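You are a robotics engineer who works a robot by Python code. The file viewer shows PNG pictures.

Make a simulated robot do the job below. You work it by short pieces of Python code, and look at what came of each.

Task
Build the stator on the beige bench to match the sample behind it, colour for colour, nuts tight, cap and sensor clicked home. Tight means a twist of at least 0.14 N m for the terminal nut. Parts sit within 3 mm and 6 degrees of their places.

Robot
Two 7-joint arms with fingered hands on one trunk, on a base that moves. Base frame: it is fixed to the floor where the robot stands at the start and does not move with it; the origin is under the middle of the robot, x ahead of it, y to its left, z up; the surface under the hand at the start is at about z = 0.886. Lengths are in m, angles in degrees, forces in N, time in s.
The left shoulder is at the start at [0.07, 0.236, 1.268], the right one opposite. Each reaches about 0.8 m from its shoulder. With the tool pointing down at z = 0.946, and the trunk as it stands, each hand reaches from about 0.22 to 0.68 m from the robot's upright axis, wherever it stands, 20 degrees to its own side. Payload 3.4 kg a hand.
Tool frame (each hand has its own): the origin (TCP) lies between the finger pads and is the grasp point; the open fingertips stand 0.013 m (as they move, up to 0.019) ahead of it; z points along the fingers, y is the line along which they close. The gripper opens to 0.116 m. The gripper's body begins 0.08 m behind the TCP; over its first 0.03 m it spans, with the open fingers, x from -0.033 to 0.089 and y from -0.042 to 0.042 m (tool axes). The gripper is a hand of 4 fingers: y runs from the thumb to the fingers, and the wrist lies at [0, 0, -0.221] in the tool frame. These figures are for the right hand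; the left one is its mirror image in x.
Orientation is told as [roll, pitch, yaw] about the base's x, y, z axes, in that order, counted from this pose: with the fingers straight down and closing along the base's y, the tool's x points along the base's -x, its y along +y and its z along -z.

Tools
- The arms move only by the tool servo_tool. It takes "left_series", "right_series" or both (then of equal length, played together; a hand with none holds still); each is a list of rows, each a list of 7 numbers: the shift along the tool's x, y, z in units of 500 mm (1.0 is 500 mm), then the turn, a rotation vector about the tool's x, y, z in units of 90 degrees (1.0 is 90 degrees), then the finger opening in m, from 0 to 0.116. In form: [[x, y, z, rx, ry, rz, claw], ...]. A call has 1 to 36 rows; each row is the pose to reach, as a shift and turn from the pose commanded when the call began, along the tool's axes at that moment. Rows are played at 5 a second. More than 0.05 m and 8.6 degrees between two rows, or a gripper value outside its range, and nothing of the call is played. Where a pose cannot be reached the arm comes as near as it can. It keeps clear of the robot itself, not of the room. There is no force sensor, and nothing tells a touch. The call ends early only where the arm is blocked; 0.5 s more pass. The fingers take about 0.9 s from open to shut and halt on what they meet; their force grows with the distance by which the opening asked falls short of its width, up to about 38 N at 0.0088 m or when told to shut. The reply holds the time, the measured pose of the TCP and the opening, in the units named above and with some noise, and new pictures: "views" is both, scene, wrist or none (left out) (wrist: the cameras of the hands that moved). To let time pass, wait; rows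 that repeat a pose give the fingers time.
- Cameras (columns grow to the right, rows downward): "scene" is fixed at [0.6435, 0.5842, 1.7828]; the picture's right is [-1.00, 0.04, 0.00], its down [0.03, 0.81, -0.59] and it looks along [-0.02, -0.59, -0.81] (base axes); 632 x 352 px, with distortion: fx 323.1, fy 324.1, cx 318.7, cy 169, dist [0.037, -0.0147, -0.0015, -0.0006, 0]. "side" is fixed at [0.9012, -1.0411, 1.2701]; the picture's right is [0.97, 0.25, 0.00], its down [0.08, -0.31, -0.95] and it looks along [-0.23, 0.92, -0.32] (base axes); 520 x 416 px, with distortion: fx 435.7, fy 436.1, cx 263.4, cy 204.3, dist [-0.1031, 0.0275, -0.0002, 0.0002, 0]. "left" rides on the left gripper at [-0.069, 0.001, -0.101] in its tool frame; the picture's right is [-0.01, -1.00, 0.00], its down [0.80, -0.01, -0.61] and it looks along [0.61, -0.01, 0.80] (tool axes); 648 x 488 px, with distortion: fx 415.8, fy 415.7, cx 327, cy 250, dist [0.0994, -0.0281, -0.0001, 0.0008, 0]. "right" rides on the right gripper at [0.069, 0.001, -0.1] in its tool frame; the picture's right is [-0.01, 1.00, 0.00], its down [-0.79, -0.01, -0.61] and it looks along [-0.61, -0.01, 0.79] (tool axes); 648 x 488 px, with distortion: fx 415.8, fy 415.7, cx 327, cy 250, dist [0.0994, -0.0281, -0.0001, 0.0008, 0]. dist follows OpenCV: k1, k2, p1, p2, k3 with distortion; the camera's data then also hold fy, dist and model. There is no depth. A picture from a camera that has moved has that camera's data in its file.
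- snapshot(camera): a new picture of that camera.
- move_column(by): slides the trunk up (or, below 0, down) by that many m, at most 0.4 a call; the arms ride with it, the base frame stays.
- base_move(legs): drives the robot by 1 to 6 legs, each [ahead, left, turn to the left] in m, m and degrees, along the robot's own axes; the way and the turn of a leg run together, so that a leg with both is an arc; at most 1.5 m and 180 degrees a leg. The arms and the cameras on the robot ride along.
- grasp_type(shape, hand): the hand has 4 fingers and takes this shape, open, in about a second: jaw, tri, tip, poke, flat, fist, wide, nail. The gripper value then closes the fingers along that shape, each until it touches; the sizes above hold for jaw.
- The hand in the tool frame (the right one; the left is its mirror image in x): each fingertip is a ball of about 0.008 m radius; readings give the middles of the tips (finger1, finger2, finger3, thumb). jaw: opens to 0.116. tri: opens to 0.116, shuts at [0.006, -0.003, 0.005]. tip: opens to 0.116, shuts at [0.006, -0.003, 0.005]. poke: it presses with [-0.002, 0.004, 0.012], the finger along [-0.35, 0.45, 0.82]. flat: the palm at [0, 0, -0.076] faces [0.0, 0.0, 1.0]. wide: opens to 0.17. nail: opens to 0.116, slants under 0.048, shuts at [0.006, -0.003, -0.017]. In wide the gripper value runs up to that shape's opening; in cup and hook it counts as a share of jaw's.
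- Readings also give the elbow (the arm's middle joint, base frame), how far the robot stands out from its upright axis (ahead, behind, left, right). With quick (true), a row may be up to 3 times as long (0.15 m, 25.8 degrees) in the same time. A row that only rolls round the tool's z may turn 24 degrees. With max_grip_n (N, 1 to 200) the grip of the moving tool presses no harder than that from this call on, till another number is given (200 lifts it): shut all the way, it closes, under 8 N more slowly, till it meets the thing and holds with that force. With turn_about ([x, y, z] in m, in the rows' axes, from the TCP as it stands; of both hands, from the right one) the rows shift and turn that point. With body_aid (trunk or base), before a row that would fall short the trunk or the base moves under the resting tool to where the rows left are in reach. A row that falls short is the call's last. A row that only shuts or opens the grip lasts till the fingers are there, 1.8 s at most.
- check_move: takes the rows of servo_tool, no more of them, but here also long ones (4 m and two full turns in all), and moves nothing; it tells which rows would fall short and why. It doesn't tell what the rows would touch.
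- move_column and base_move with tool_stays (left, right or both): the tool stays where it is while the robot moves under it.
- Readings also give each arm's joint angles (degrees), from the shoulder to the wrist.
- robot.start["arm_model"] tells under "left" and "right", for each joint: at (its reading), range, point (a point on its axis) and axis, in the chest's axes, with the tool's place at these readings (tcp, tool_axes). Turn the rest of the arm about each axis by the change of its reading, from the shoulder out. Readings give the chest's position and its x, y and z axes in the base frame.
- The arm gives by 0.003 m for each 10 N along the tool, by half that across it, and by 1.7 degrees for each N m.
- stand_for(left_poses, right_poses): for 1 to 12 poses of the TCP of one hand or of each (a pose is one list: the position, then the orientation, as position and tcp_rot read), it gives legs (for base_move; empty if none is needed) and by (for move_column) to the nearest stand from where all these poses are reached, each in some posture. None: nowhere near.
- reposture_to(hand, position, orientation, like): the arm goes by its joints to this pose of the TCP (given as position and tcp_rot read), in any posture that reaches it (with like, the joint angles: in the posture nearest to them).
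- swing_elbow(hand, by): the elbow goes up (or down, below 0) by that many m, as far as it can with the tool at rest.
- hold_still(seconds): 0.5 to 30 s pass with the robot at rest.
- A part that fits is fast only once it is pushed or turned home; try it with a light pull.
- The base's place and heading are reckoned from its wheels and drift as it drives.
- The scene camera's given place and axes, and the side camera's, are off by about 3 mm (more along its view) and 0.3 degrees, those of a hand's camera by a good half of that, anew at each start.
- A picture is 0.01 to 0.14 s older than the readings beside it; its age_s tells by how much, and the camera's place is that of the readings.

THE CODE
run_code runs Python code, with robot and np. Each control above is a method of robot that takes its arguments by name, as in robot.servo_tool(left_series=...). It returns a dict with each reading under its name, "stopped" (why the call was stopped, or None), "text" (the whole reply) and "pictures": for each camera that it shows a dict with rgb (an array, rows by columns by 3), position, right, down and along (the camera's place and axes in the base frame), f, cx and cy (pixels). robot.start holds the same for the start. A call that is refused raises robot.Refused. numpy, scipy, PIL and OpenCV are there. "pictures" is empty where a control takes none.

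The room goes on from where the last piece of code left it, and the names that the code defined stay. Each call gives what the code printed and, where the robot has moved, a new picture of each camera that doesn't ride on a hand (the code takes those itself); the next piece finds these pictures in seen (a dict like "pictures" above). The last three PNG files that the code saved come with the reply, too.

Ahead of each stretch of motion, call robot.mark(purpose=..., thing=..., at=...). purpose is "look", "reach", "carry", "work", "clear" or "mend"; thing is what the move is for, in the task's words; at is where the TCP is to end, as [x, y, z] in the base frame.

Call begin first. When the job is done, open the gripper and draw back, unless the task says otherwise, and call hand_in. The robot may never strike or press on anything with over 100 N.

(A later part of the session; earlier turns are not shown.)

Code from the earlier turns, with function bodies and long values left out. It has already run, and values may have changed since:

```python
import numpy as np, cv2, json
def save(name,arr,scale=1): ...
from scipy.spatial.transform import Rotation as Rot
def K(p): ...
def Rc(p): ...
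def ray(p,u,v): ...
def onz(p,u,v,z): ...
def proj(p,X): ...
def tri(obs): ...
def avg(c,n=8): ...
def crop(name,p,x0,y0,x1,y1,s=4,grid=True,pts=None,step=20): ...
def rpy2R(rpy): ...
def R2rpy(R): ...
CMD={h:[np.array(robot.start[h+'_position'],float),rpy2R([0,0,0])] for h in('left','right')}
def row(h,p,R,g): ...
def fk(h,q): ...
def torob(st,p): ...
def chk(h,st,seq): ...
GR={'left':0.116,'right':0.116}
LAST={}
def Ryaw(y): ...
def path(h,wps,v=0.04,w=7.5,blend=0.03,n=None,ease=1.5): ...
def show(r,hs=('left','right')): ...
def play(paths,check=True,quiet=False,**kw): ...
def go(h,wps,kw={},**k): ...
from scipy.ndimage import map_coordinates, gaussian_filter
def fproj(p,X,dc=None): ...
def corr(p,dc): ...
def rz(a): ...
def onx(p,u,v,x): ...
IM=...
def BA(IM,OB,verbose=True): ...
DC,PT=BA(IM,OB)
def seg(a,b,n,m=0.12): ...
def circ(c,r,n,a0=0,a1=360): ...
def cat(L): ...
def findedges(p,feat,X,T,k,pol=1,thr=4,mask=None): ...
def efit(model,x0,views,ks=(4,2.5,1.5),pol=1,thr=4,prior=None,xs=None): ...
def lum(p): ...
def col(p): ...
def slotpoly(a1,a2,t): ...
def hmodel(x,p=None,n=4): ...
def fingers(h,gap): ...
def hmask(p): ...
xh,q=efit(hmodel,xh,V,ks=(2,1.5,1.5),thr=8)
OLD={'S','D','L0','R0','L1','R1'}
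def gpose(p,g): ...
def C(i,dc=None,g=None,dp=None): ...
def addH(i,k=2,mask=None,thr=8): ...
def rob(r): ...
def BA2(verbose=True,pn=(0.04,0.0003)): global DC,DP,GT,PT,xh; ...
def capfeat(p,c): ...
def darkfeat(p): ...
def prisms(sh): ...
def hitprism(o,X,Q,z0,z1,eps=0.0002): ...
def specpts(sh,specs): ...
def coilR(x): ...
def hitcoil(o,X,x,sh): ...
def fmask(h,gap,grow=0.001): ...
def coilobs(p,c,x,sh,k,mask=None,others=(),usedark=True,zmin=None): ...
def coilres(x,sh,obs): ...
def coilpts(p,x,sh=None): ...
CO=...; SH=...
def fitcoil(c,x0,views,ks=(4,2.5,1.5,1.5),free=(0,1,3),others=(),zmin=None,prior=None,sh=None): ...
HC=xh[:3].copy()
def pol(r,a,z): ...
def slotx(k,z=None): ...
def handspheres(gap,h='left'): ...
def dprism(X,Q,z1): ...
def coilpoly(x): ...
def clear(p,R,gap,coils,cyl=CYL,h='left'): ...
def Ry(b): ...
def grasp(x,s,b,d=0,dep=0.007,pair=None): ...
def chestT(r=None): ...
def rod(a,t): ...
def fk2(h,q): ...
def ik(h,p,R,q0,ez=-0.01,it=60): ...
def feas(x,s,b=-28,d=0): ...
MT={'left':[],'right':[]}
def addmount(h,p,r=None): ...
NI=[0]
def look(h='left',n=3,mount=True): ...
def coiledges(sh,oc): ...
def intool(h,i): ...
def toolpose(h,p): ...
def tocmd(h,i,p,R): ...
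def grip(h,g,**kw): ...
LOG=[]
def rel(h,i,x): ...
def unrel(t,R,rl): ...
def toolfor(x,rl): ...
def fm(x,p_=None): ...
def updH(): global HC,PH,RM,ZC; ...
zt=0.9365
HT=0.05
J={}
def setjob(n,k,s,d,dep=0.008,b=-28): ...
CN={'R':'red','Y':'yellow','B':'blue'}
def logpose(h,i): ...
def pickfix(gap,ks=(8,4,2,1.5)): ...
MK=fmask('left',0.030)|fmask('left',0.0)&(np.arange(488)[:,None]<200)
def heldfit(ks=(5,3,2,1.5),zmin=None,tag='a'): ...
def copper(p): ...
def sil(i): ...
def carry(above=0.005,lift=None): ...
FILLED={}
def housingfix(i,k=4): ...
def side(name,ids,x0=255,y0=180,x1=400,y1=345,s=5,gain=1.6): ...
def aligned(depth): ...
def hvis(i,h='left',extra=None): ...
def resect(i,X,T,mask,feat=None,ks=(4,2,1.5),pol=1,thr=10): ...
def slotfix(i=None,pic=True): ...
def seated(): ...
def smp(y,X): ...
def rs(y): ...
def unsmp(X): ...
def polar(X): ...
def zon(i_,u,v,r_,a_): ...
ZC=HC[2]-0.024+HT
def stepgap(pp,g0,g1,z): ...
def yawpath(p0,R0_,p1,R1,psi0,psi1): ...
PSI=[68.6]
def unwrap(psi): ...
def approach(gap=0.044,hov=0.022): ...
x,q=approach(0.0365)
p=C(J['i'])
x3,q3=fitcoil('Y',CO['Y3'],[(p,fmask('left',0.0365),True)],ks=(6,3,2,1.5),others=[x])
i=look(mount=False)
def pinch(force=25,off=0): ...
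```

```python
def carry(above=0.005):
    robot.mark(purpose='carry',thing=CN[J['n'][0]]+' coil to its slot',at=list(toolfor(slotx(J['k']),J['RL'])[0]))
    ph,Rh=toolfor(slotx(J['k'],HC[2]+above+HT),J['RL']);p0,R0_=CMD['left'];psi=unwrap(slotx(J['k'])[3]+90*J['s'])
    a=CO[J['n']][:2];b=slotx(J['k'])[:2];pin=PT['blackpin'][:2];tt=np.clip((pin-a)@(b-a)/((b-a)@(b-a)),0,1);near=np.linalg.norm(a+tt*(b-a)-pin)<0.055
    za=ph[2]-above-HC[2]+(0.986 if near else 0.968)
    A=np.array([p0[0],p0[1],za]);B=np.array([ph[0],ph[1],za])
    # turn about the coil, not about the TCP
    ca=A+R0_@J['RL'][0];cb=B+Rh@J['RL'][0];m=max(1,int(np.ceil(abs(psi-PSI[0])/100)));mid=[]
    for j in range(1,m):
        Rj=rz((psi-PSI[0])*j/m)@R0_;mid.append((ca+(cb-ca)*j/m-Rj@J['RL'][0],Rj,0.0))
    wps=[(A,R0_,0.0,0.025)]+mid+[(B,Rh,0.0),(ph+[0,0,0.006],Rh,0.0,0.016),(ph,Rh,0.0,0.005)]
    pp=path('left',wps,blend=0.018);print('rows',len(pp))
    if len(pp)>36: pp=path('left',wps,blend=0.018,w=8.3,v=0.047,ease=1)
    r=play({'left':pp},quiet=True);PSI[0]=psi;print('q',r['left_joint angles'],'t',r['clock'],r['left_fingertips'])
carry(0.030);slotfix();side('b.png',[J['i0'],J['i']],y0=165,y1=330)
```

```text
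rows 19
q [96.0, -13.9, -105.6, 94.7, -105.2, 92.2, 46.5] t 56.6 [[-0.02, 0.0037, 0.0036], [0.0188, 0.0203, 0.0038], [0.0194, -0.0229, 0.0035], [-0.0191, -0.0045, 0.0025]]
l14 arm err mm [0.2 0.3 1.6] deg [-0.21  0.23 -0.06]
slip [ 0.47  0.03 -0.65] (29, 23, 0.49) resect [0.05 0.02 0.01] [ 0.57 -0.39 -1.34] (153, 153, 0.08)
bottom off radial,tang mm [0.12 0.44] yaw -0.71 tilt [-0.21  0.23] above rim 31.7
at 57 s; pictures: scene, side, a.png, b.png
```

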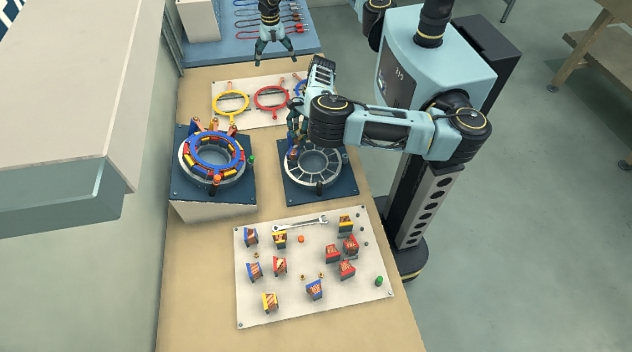

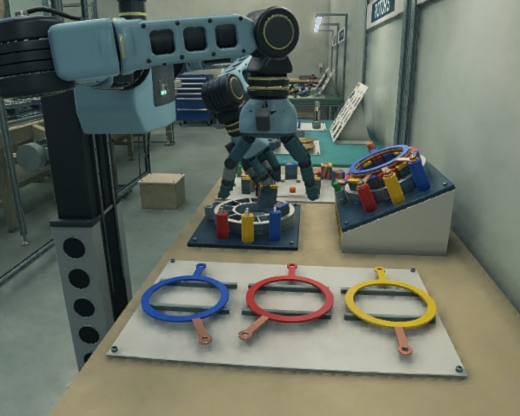

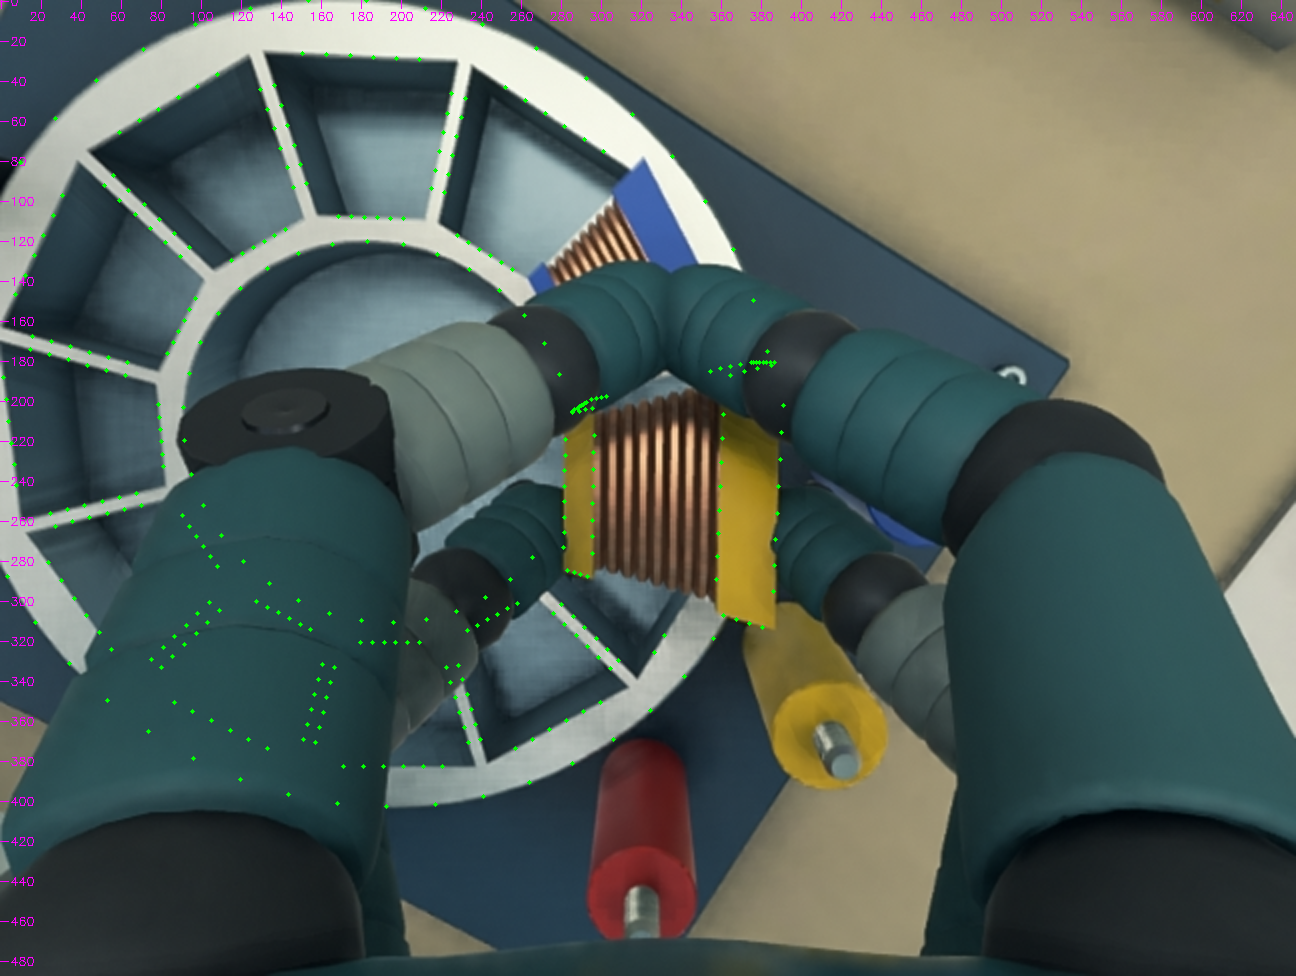

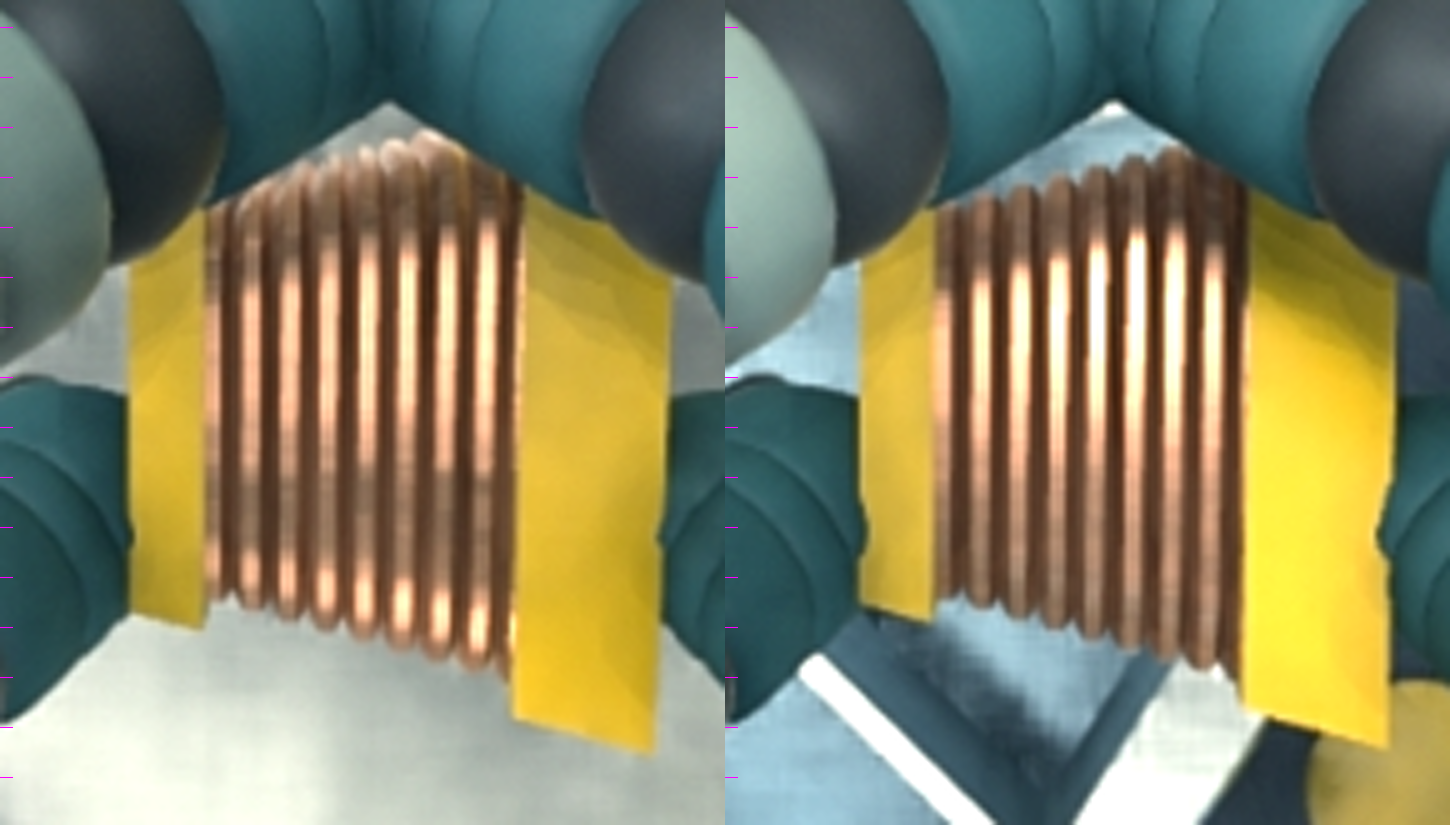

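```python
def fixedlook(c,n=6):
    NI[0]+=1;i=c[:2]+str(NI[0]);IM[i]=(c,avg(c,n));OLD.add(i);return i
iS,iD=fixedlook('scene'),fixedlook('side')
def swing(x,phi):
    """coil pose after swinging phi degrees about the pinch axis"""
    t,R=toolpose('left',IM[J['i']][1]);c=t+R@np.array([0.019,0,0.004]);M=Rot.from_rotvec(R[:,1]*np.radians(phi)).as_matrix()
    return unrel(c,M,(x[:3]-c,coilR(x)))
for ii in(J['i0'],J['i']):
    t,R=toolpose('left',IM[ii][1]);xp=unrel(t,R,J['RL'])
    x6,q=fitcoil('Y',xp,[(C(ii),MK,False)],ks=(3,2,1.5),free=range(6),prior=[.003,.003,.001,3,.2,.2]);print(ii,x6.round(4),np.degrees(rz(x6[3]).T@[x6[4],x6[5],0]).round(1),q)
def outline(x):
    out=[]
    for Q in prisms(SH)[:2]:
        for q_ in Q: out.append(seg([*q_,0],[*q_,-HT],6,0)[0])
    return np.concatenate(out)@coilR(x).T+x[:3]
u,v=fproj(C(iD),xp[:3])[0].astype(int)
crop('a.png',C(iD),u-30,v-20,u+30,v+45,16,grid=False,pts=fproj(C(iD),outline(xp)))
u,v=fproj(C(iS),xp[:3])[0].astype(int)
crop('b.png',C(iS),u-30,v-25,u+30,v+35,16,grid=False,pts=fproj(C(iS),outline(xp)))
i2=look(mount=False);side('c.png',[J['i'],i2],y0=165,y1=330)
```

```text
l13 [ 0.7074  0.3541  0.9373  6.9383 -0.0215  0.0199] [-1.1  1.3  0. ] (30, 29, 0.12)
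l14 [  0.6791  -0.1326   1.0017 -51.231   -0.1053   0.0094] [-4.2 -4.4  0. ] (29, 26, 0.34)
at 62 s; pictures: a.png, b.png, c.png
```

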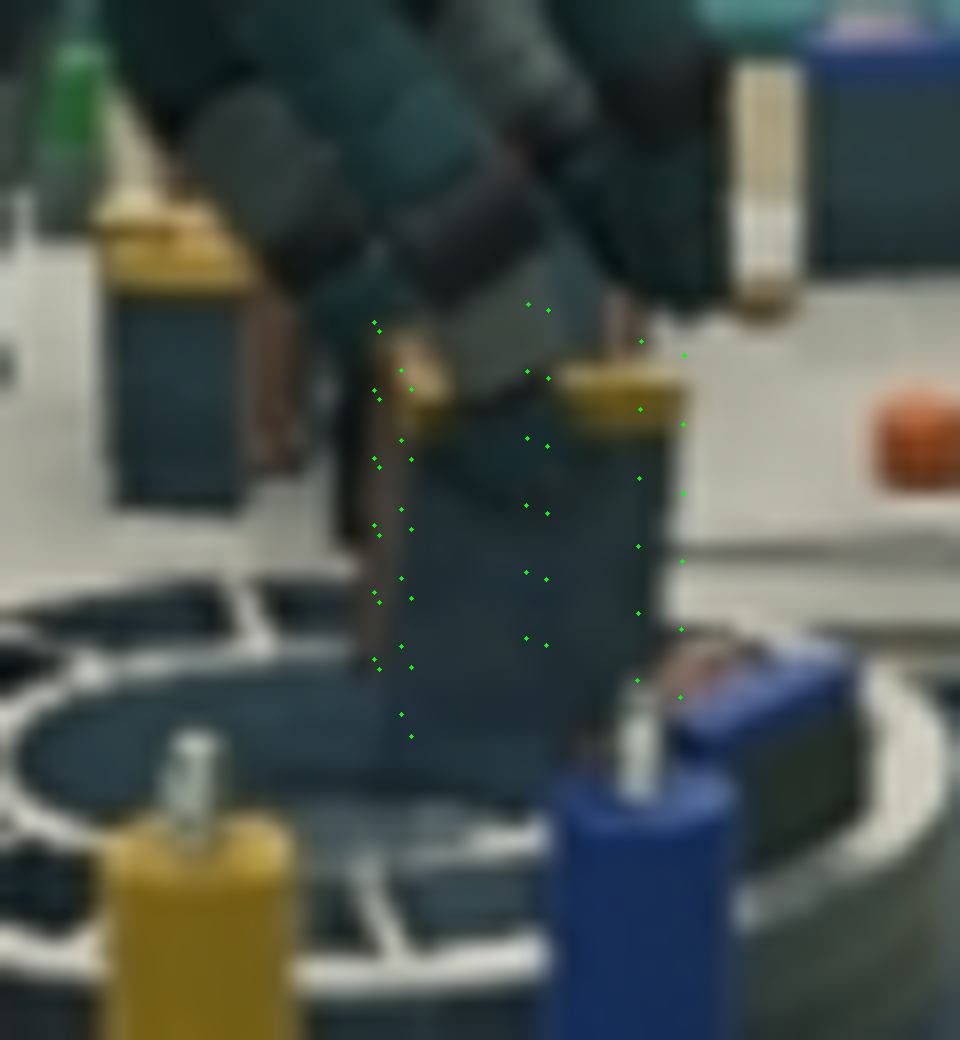

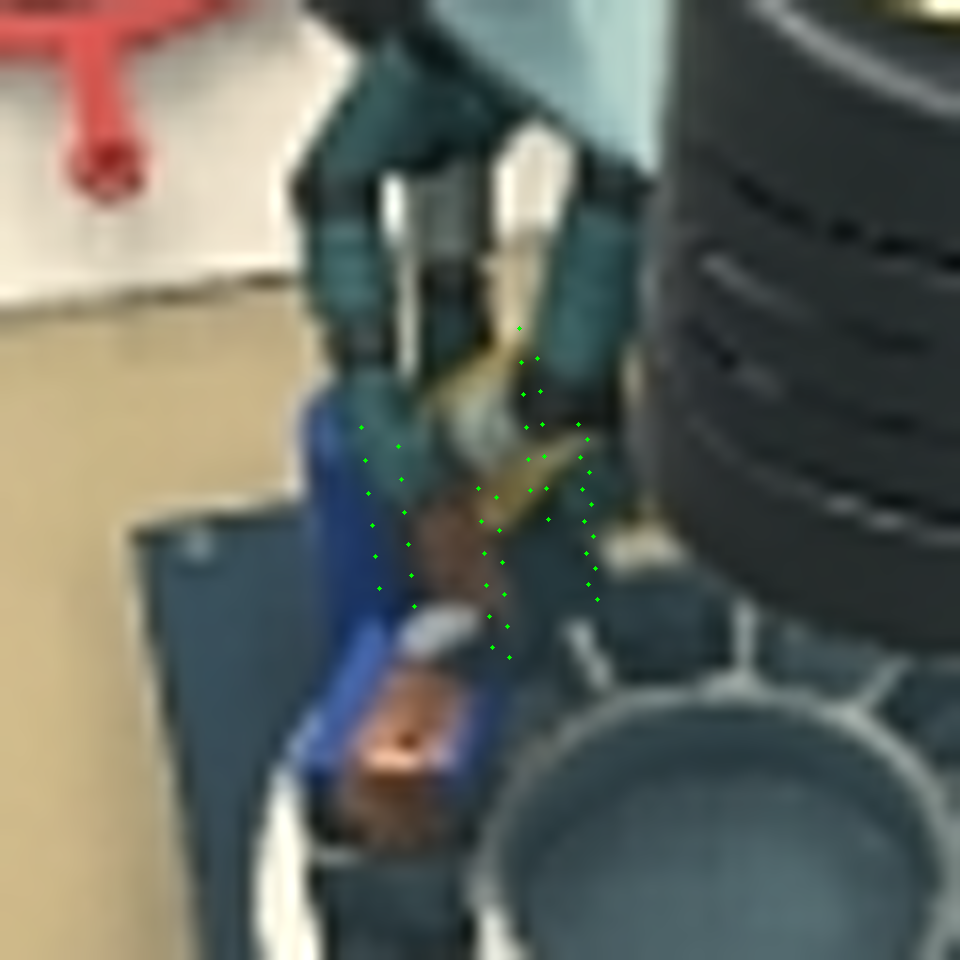

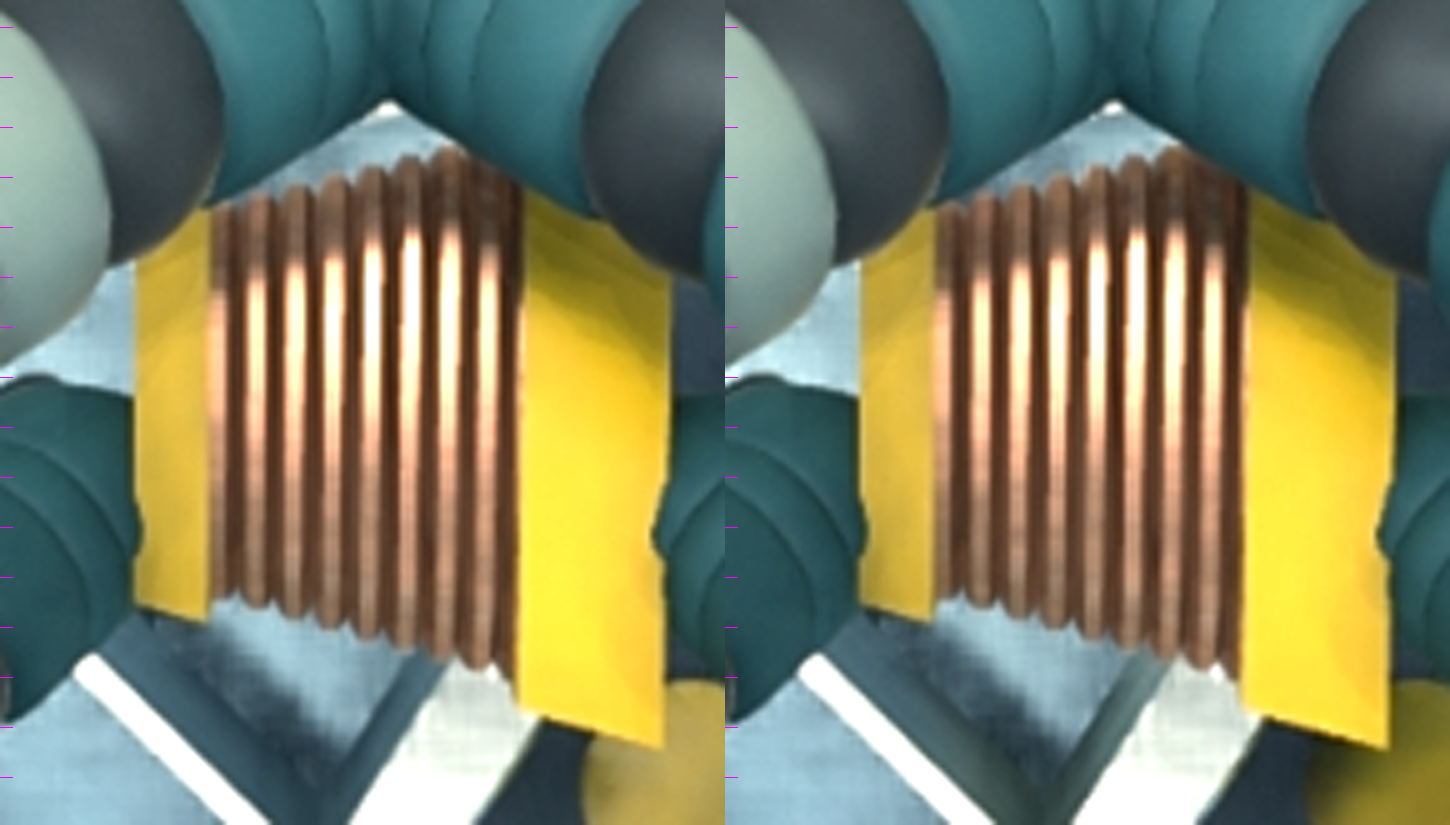

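```python
pD=C(iD);u0,v0=fproj(pD,xp[:3])[0].astype(int)
f=pD['rgb'].astype(float).mean(2)
E=[]
for v in range(v0+7,v0+19):
    s_=np.arange(u0+8,u0+16,0.1);V=map_coordinates(f,[v+0*s_,s_],order=1);lo,hi=V[:8].mean(),V[-12:].mean();j=np.argmax(V>(lo+hi)/2);E.append((s_[j],v,hi))
E=np.array(E);print(E.round(1))
X,T=hvis('l14');Xh,Th=hmodel(xh);idx,q_,nn=findedges(pD,lum(pD),Xh,Th,1.5,1,10);uv=fproj(pD,Xh)[idx];print('side offset',np.linalg.lstsq(nn[idx],((q_[idx]-uv)*nn[idx]).sum(1),rcond=None)[0])
t,R=toolpose('left',IM[J['i']][1]);xp=unrel(t,R,J['RL'])
for phi in(-7,-6,-5,-4,-3,0,5):
    xs=swing(xp,phi);xf,q=fitcoil('Y',xs,[(C(J['i']),MK,False)],ks=(2,1.5))
    Q=prisms(SH)[0];q_=Q[2]*np.array([0.98,0.98]);uv=fproj(pD,seg([*q_,0],[*q_,-HT],30,0)[0]@coilR(xf).T+xf[:3]);d_=E[:,0]-np.interp(E[:,1],uv[:,1],uv[:,0])
    print(phi,((xf-xs)[[0,1,3]]*[1000,1000,1]).round(2),q,'side mean',d_.mean().round(2),'slope',np.polyfit(E[:,1],d_,1)[0].round(3))
```

```text
[[277.  189.  171.3]
 [276.9 190.  173.2]
 [276.9 191.  174. ]
 [276.8 192.  178.6]
 [276.8 193.  180.6]
 [276.5 194.  174.8]
 [276.4 195.  161.4]
 [276.5 196.  107.6]
 [276.2 197.  142. ]
 [276.1 198.  172.6]
 [276.  199.  174.9]
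 [276.2 200.  175.4]]
side offset [0.19876304 0.25138086]
-7 [ 0.12 -0.17  0.81] (24, 20, 0.15) side mean -1.45 slope -0.195
-6 [ 0.07 -0.21  0.9 ] (25, 19, 0.17) side mean -1.28 slope -0.179
-5 [ 0.04 -0.25  0.85] (26, 19, 0.23) side mean -1.11 slope -0.162
-4 [ 0.   -0.28  0.84] (26, 19, 0.29) side mean -0.95 slope -0.145
-3 [-0.03 -0.32  0.82] (26, 19, 0.31) side mean -0.79 slope -0.129
0 [ 0.45  0.04 -0.83] (28, 23, 0.48) side mean -0.57 slope -0.079
5 [ 0.07 -0.26 -0.56] (29, 22, 0.36) side mean 0.19 slope 0.001
at 62 s; pictures: none, as the robot has not moved
```

```python
xs=swing(xp,5.0);xf,q=fitcoil('Y',xs,[(C(J['i']),MK,False)],ks=(2,1.5));xf[3]=(xf[3]+xs[3])/2;J['x']=xf;J['RL']=rel('left',J['i'],xf);J['i0']=J['i']
pf,Rf=toolfor(slotx(10),J['RL']);print(R2rpy(Rf),'clear',clear(pf,Rf,0.037,list(FILLED.values())),clear(pf,Rf,0.040,list(FILLED.values())))
pa,Ra=aligned(-0.022);pb,Rb=aligned(-0.008);pc,Rc_=aligned(-0.003)
r=go('left',[(pa,Ra,0.0,0.008),(pb,Rb,0.0,0.008),(pc,Rc_,0.0,0.004)],w=3,blend=0.002,ease=1,kw=dict(quiet=True))
slotfix();side('b.png',[J['i0'],J['i']],y0=165,y1=330)
iD=fixedlook('side',4);u,v=fproj(C(iD),J['x'][:3])[0].astype(int)
crop('c.png',C(iD),u-30,v-20,u+30,v+45,14,grid=False,pts=fproj(C(iD),outline(J['x'])))
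```

```text
[ -0.24660321 -32.94413857  39.38344109] clear 0.003017610039931619 0.002244400541983783
l18 arm err mm [-0.4 -0.8  0.9] deg [-0.08  0.07  0.14]
slip [0.18 0.23 0.19] (29, 26, 0.39) resect [ 0.02  0.01 -0.02] [ 0.47  0.19 -0.18] (139, 137, 0.11)
bottom off radial,tang mm [ 0.51 -0.65] yaw 0.38 tilt [ 0.12 -0.16] above rim 2.2
at 68 s; pictures: scene, side, a.png, b.png, c.png
```

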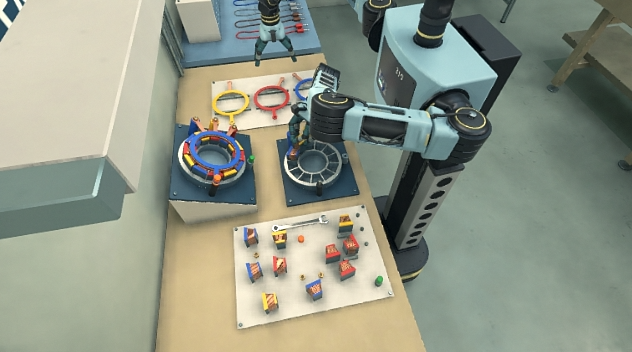

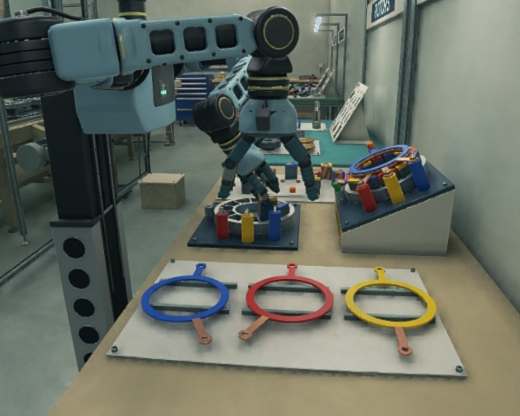

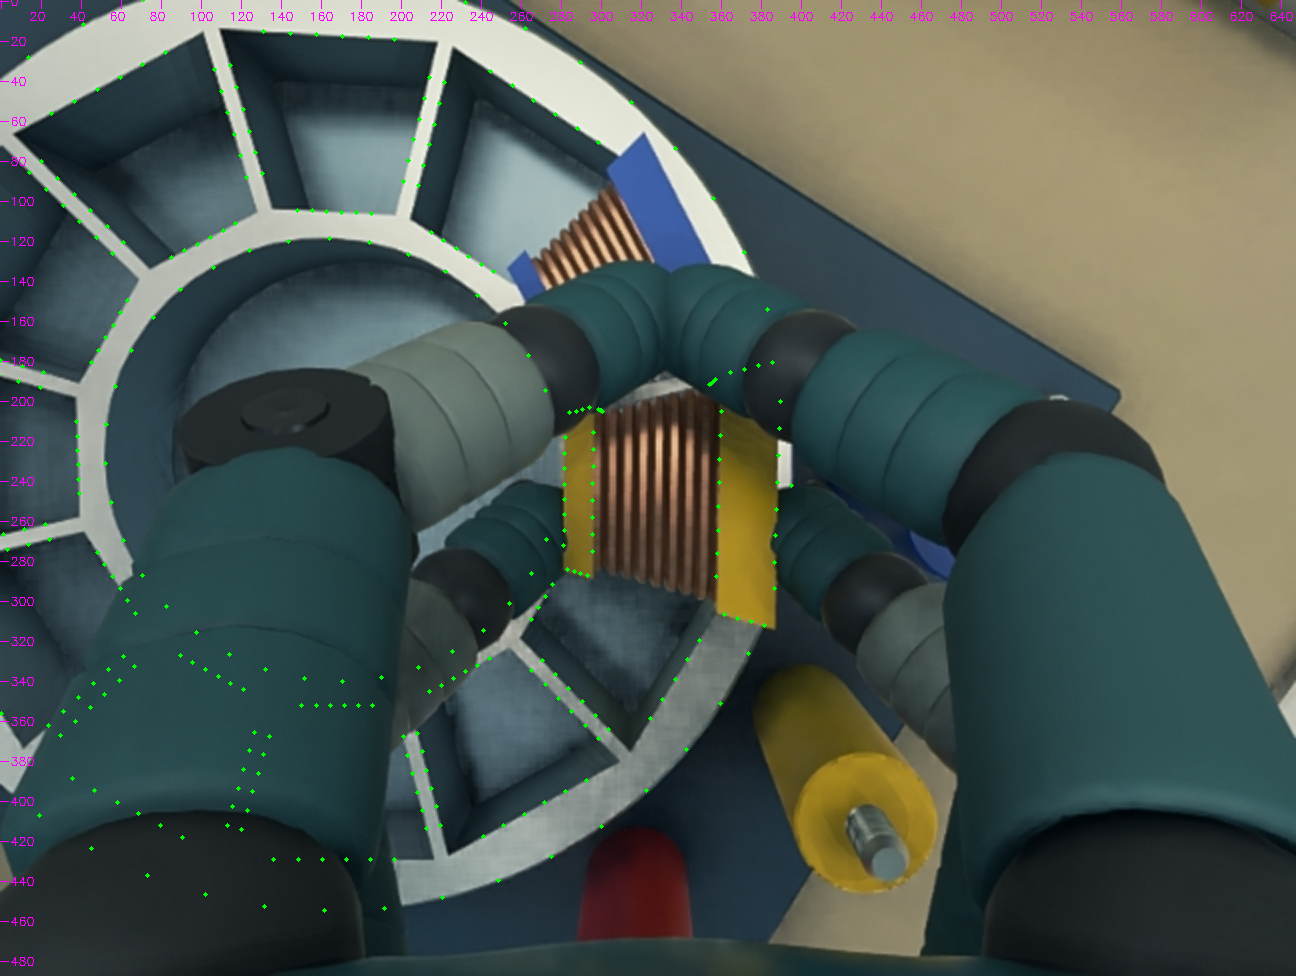

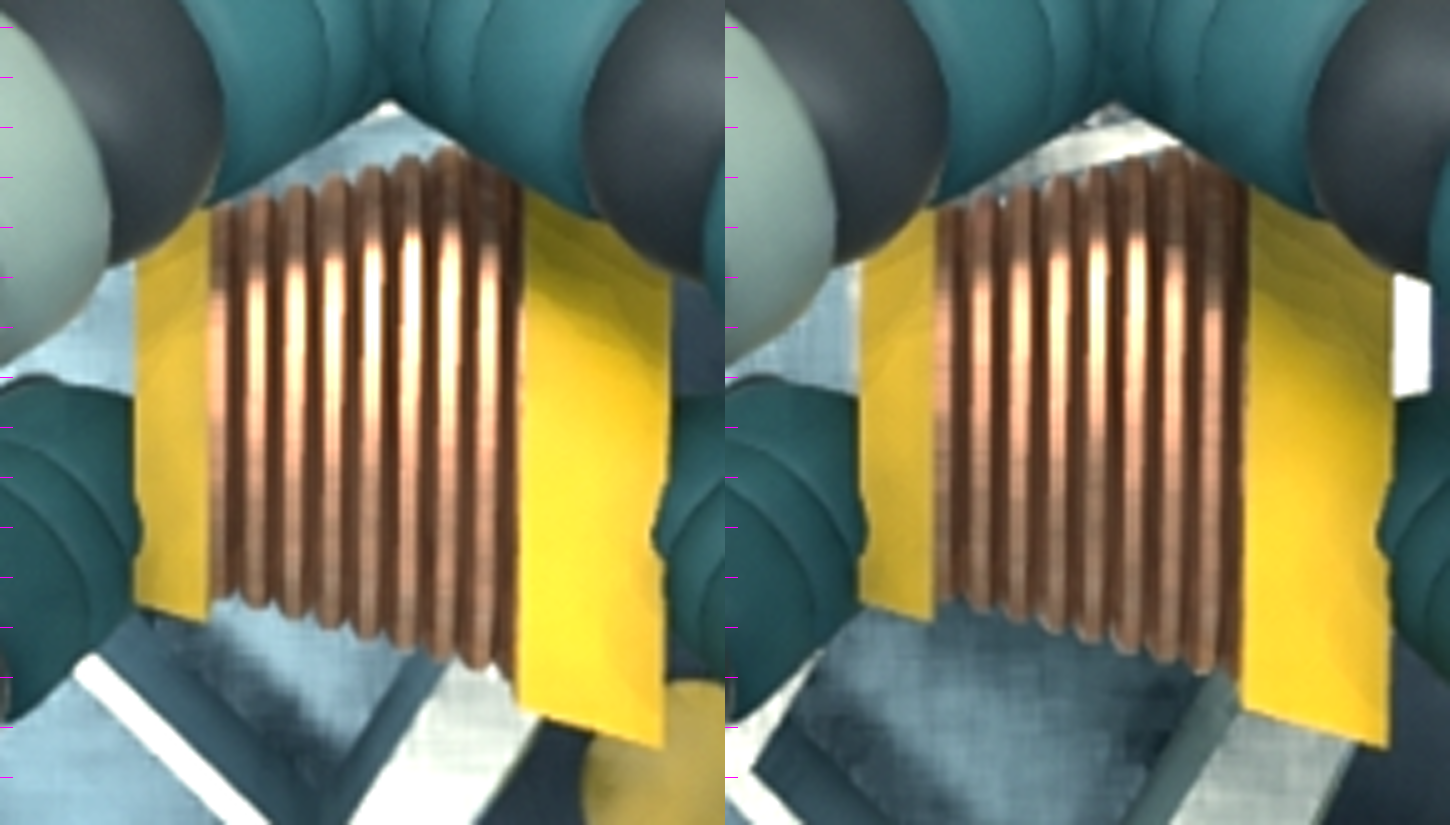

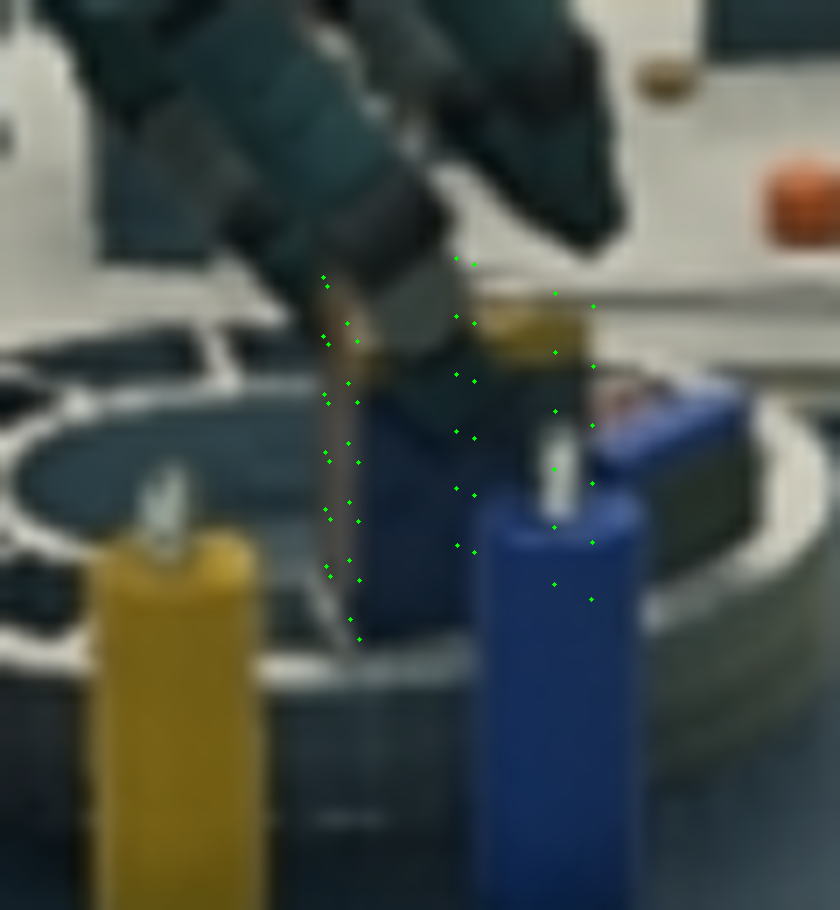

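```python
def above(): x=J['x'];return (x[:3]-coilR(x)[:,2]*HT)[2]-HC[2]
def insert(gap=0.040):
    a0=above();pa,Ra=aligned(-min(0.002,a0-0.0005));pb,Rb=aligned(0.0045)
    go('left',[(pa,Ra,0.0,0.003),(pb,Rb,0.0,0.004)],blend=0.001,ease=1,kw=dict(quiet=True))
    slotfix(pic=False)
    if above()>-0.0025 or J['slip']>0.0008 or J['q'][1]<15:
        print('NOT IN');side('b.png',[J['i0'],J['i']],y0=165,y1=330);crop('a.png',C(J['i']),0,0,648,488,2,pts=coilpts(C(J['i']),J['x']));return False
    return home(gap)
def home(gap=0.040):
    pf,Rf=aligned(0.0245);pf[:2]=(pf[:2]+CMD['left'][0][:2])/2
    go('left',[(pf,Rf,0.0,0.009)],ease=1,kw=dict(quiet=True))
    robot.mark(purpose='clear',thing=CN[J['n'][0]]+' coil',at=list(pf+[0,0,0.03]))
    grip('left',gap,quiet=True)
    p,x=seated();crop('a.png',p,0,0,648,488,2,pts=coilpts(p,x));return abs(x[2]-ZC)<0.003
print(insert(0.039))
```

```text
l20 arm err mm [-0.1 -0.1  0.4] deg [ 0.09 -0.08 -0.01]
slip [0.2  0.16 0.13] (29, 27, 0.3) resect [ 0.05 -0.05 -0.01] [-0.14 -0.53 -0.15] (141, 138, 0.12)
bottom off radial,tang mm [-0.37  0.8 ] yaw -0.2 tilt [ 0.17 -0.15] above rim -4.9
seated off r,t,z mm [0.5 0.1 0.3] yaw 0.1 (44, 39, 0.22) (126, 122, 0.16)
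True
at 75 s; pictures: scene, side, a.png
```

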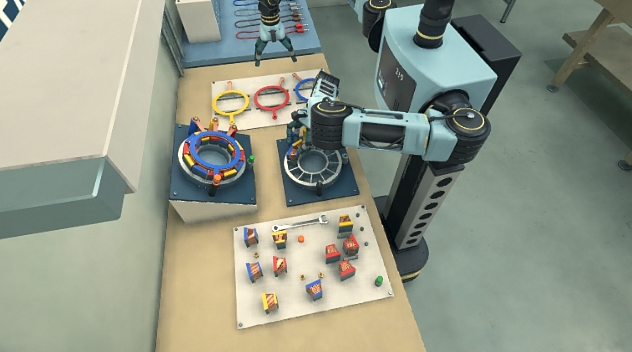

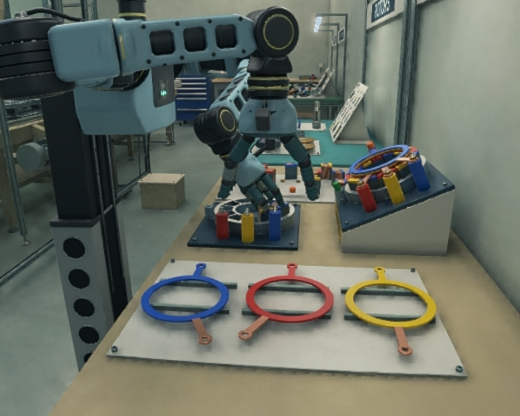

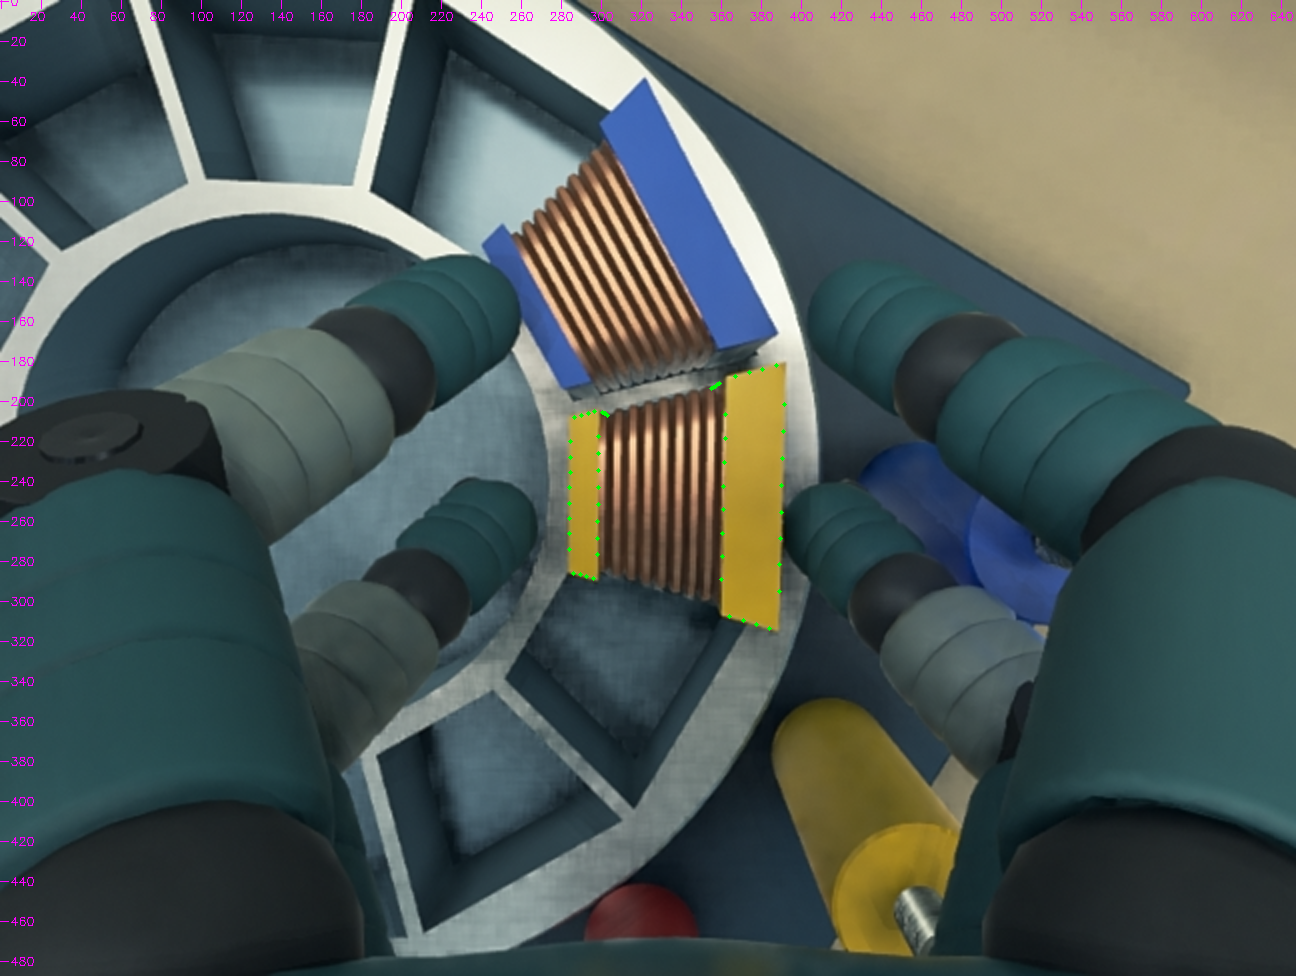

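```python
EM=np.array([-0.0004,-0.0004,0.0009])
def aligned(depth,gain=0.45):
    i=J['i'];tg=J['tg'].copy();tg[2]=HC[2]-depth+HT
    rl=rel('left',i,J['x']);p,R=toolfor(tg,rl);t,Rm=toolpose('left',IM[i][1])
    e=t-CMD['left'][0];er=Rot.from_matrix(Rm@CMD['left'][1].T).as_rotvec()
    return p-(gain*e+(1-gain)*EM),Rot.from_rotvec(-0.5*er).as_matrix()@R
def pinch(force=35,off=0):
    x=J['x'];CO[J['n']]=x;gap=J['gap']
    pg,Rg,_=grasp(x,J['s'],J['b'],J['d'],dep=J['dep']);pg=pg+rz(x[3])[:,0]*off
    t,Rm=toolpose('left',IM[J['i']][1]);pc=pg-0.5*(t-CMD['left'][0])-[0,0,0.0003]
    go('left',[(pc+[0,0,J['dep']+0.006],Rg,gap),(pc,Rg,gap)],v=0.009,blend=0.004,ease=1,kw=dict(quiet=True))
    r=grip('left',0.0,max_grip_n=force,quiet=True);print(r['left_finger_gap'],r['left_fingertips'])
    i=look();p=C(i);logpose('left',i)
    x1,q=fitcoil(J['n'][0],x,[(p,MK,False)],ks=(6,3,2,1.5));print('held',x1.round(4),q)
    J['RL']=rel('left',i,x1);J['i']=J['i0']=i;J['held']=True;print('rel',(J['RL'][0]*1000).round(1))
    crop('a.png',p,0,0,648,488,2,pts=coilpts(p,x1))
    f=r['left_fingertips'];return q[1]>18 and 0.038<f[1][1]-f[2][1]<0.048
def fetch(job,gap=0.044,above_=0.004,dep=0.008,off=0,force=35):
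    setjob(*job,dep=dep)
    x,q=approach(gap)
    if q[1]<30: crop('a.png',C(J['i']),0,0,648,488,2,pts=coilpts(C(J['i']),x));print('BAD FIT');return
    if not pinch(force,off): print('BAD PINCH');return
    carry(above_);slotfix();side('b.png',[J['i0'],J['i']],y0=175,y1=340)
CO['Y3']=x3
fetch(('Y3',7,1,0))
```

```text
up 0.032 clear 0.0115 rows 17
q [93.1, 41.9, -116.2, 76.6, -104.8, 84.0, 39.3] t 79.0
l22 arm err mm [ 1.2  0.5 -0.6] deg [-0.03  0.22 -0.28]
Y3 [ 0.7594  0.3634  0.9365 13.0784  0.      0.    ] (66, 55, 0.32) shift [ 0.2  0.7 -0.5]
0.008 [[-0.0193, 0.0057, 0.0036], [0.0189, 0.0219, 0.0045], [0.0188, -0.0197, 0.0041], [-0.0189, -0.0025, 0.003]]
l23 arm err mm [ 1.4 -0.5 -0.1] deg [ 0.04  0.25 -0.07]
held [ 0.7596  0.3632  0.9365 13.4282  0.      0.    ] (34, 25, 0.33)
rel [14.7  0.4 -1.8]
rows 31
q [96.8, 11.0, -114.8, 131.5, -130.1, 55.4, -19.1] t 92.4 [[-0.0193, 0.0057, 0.0036], [0.0189, 0.0219, 0.0045], [0.0188, -0.0197, 0.0041], [-0.0189, -0.0025, 0.003]]
l24 arm err mm [ 0.4 -1.   1. ] deg [-0.21 -0.15 -0.2 ]
slip [-0.02  0.04  0.23] (33, 21, 0.58) resect [ 0.01 -0.07  0.09] [-1.03  0.3  -0.44] (98, 98, 0.12)
bottom off radial,tang mm [0.26 1.26] yaw 0.04 tilt [-0.21 -0.15] above rim 4.9
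at 93 s; pictures: scene, side, a.png, b.png
```

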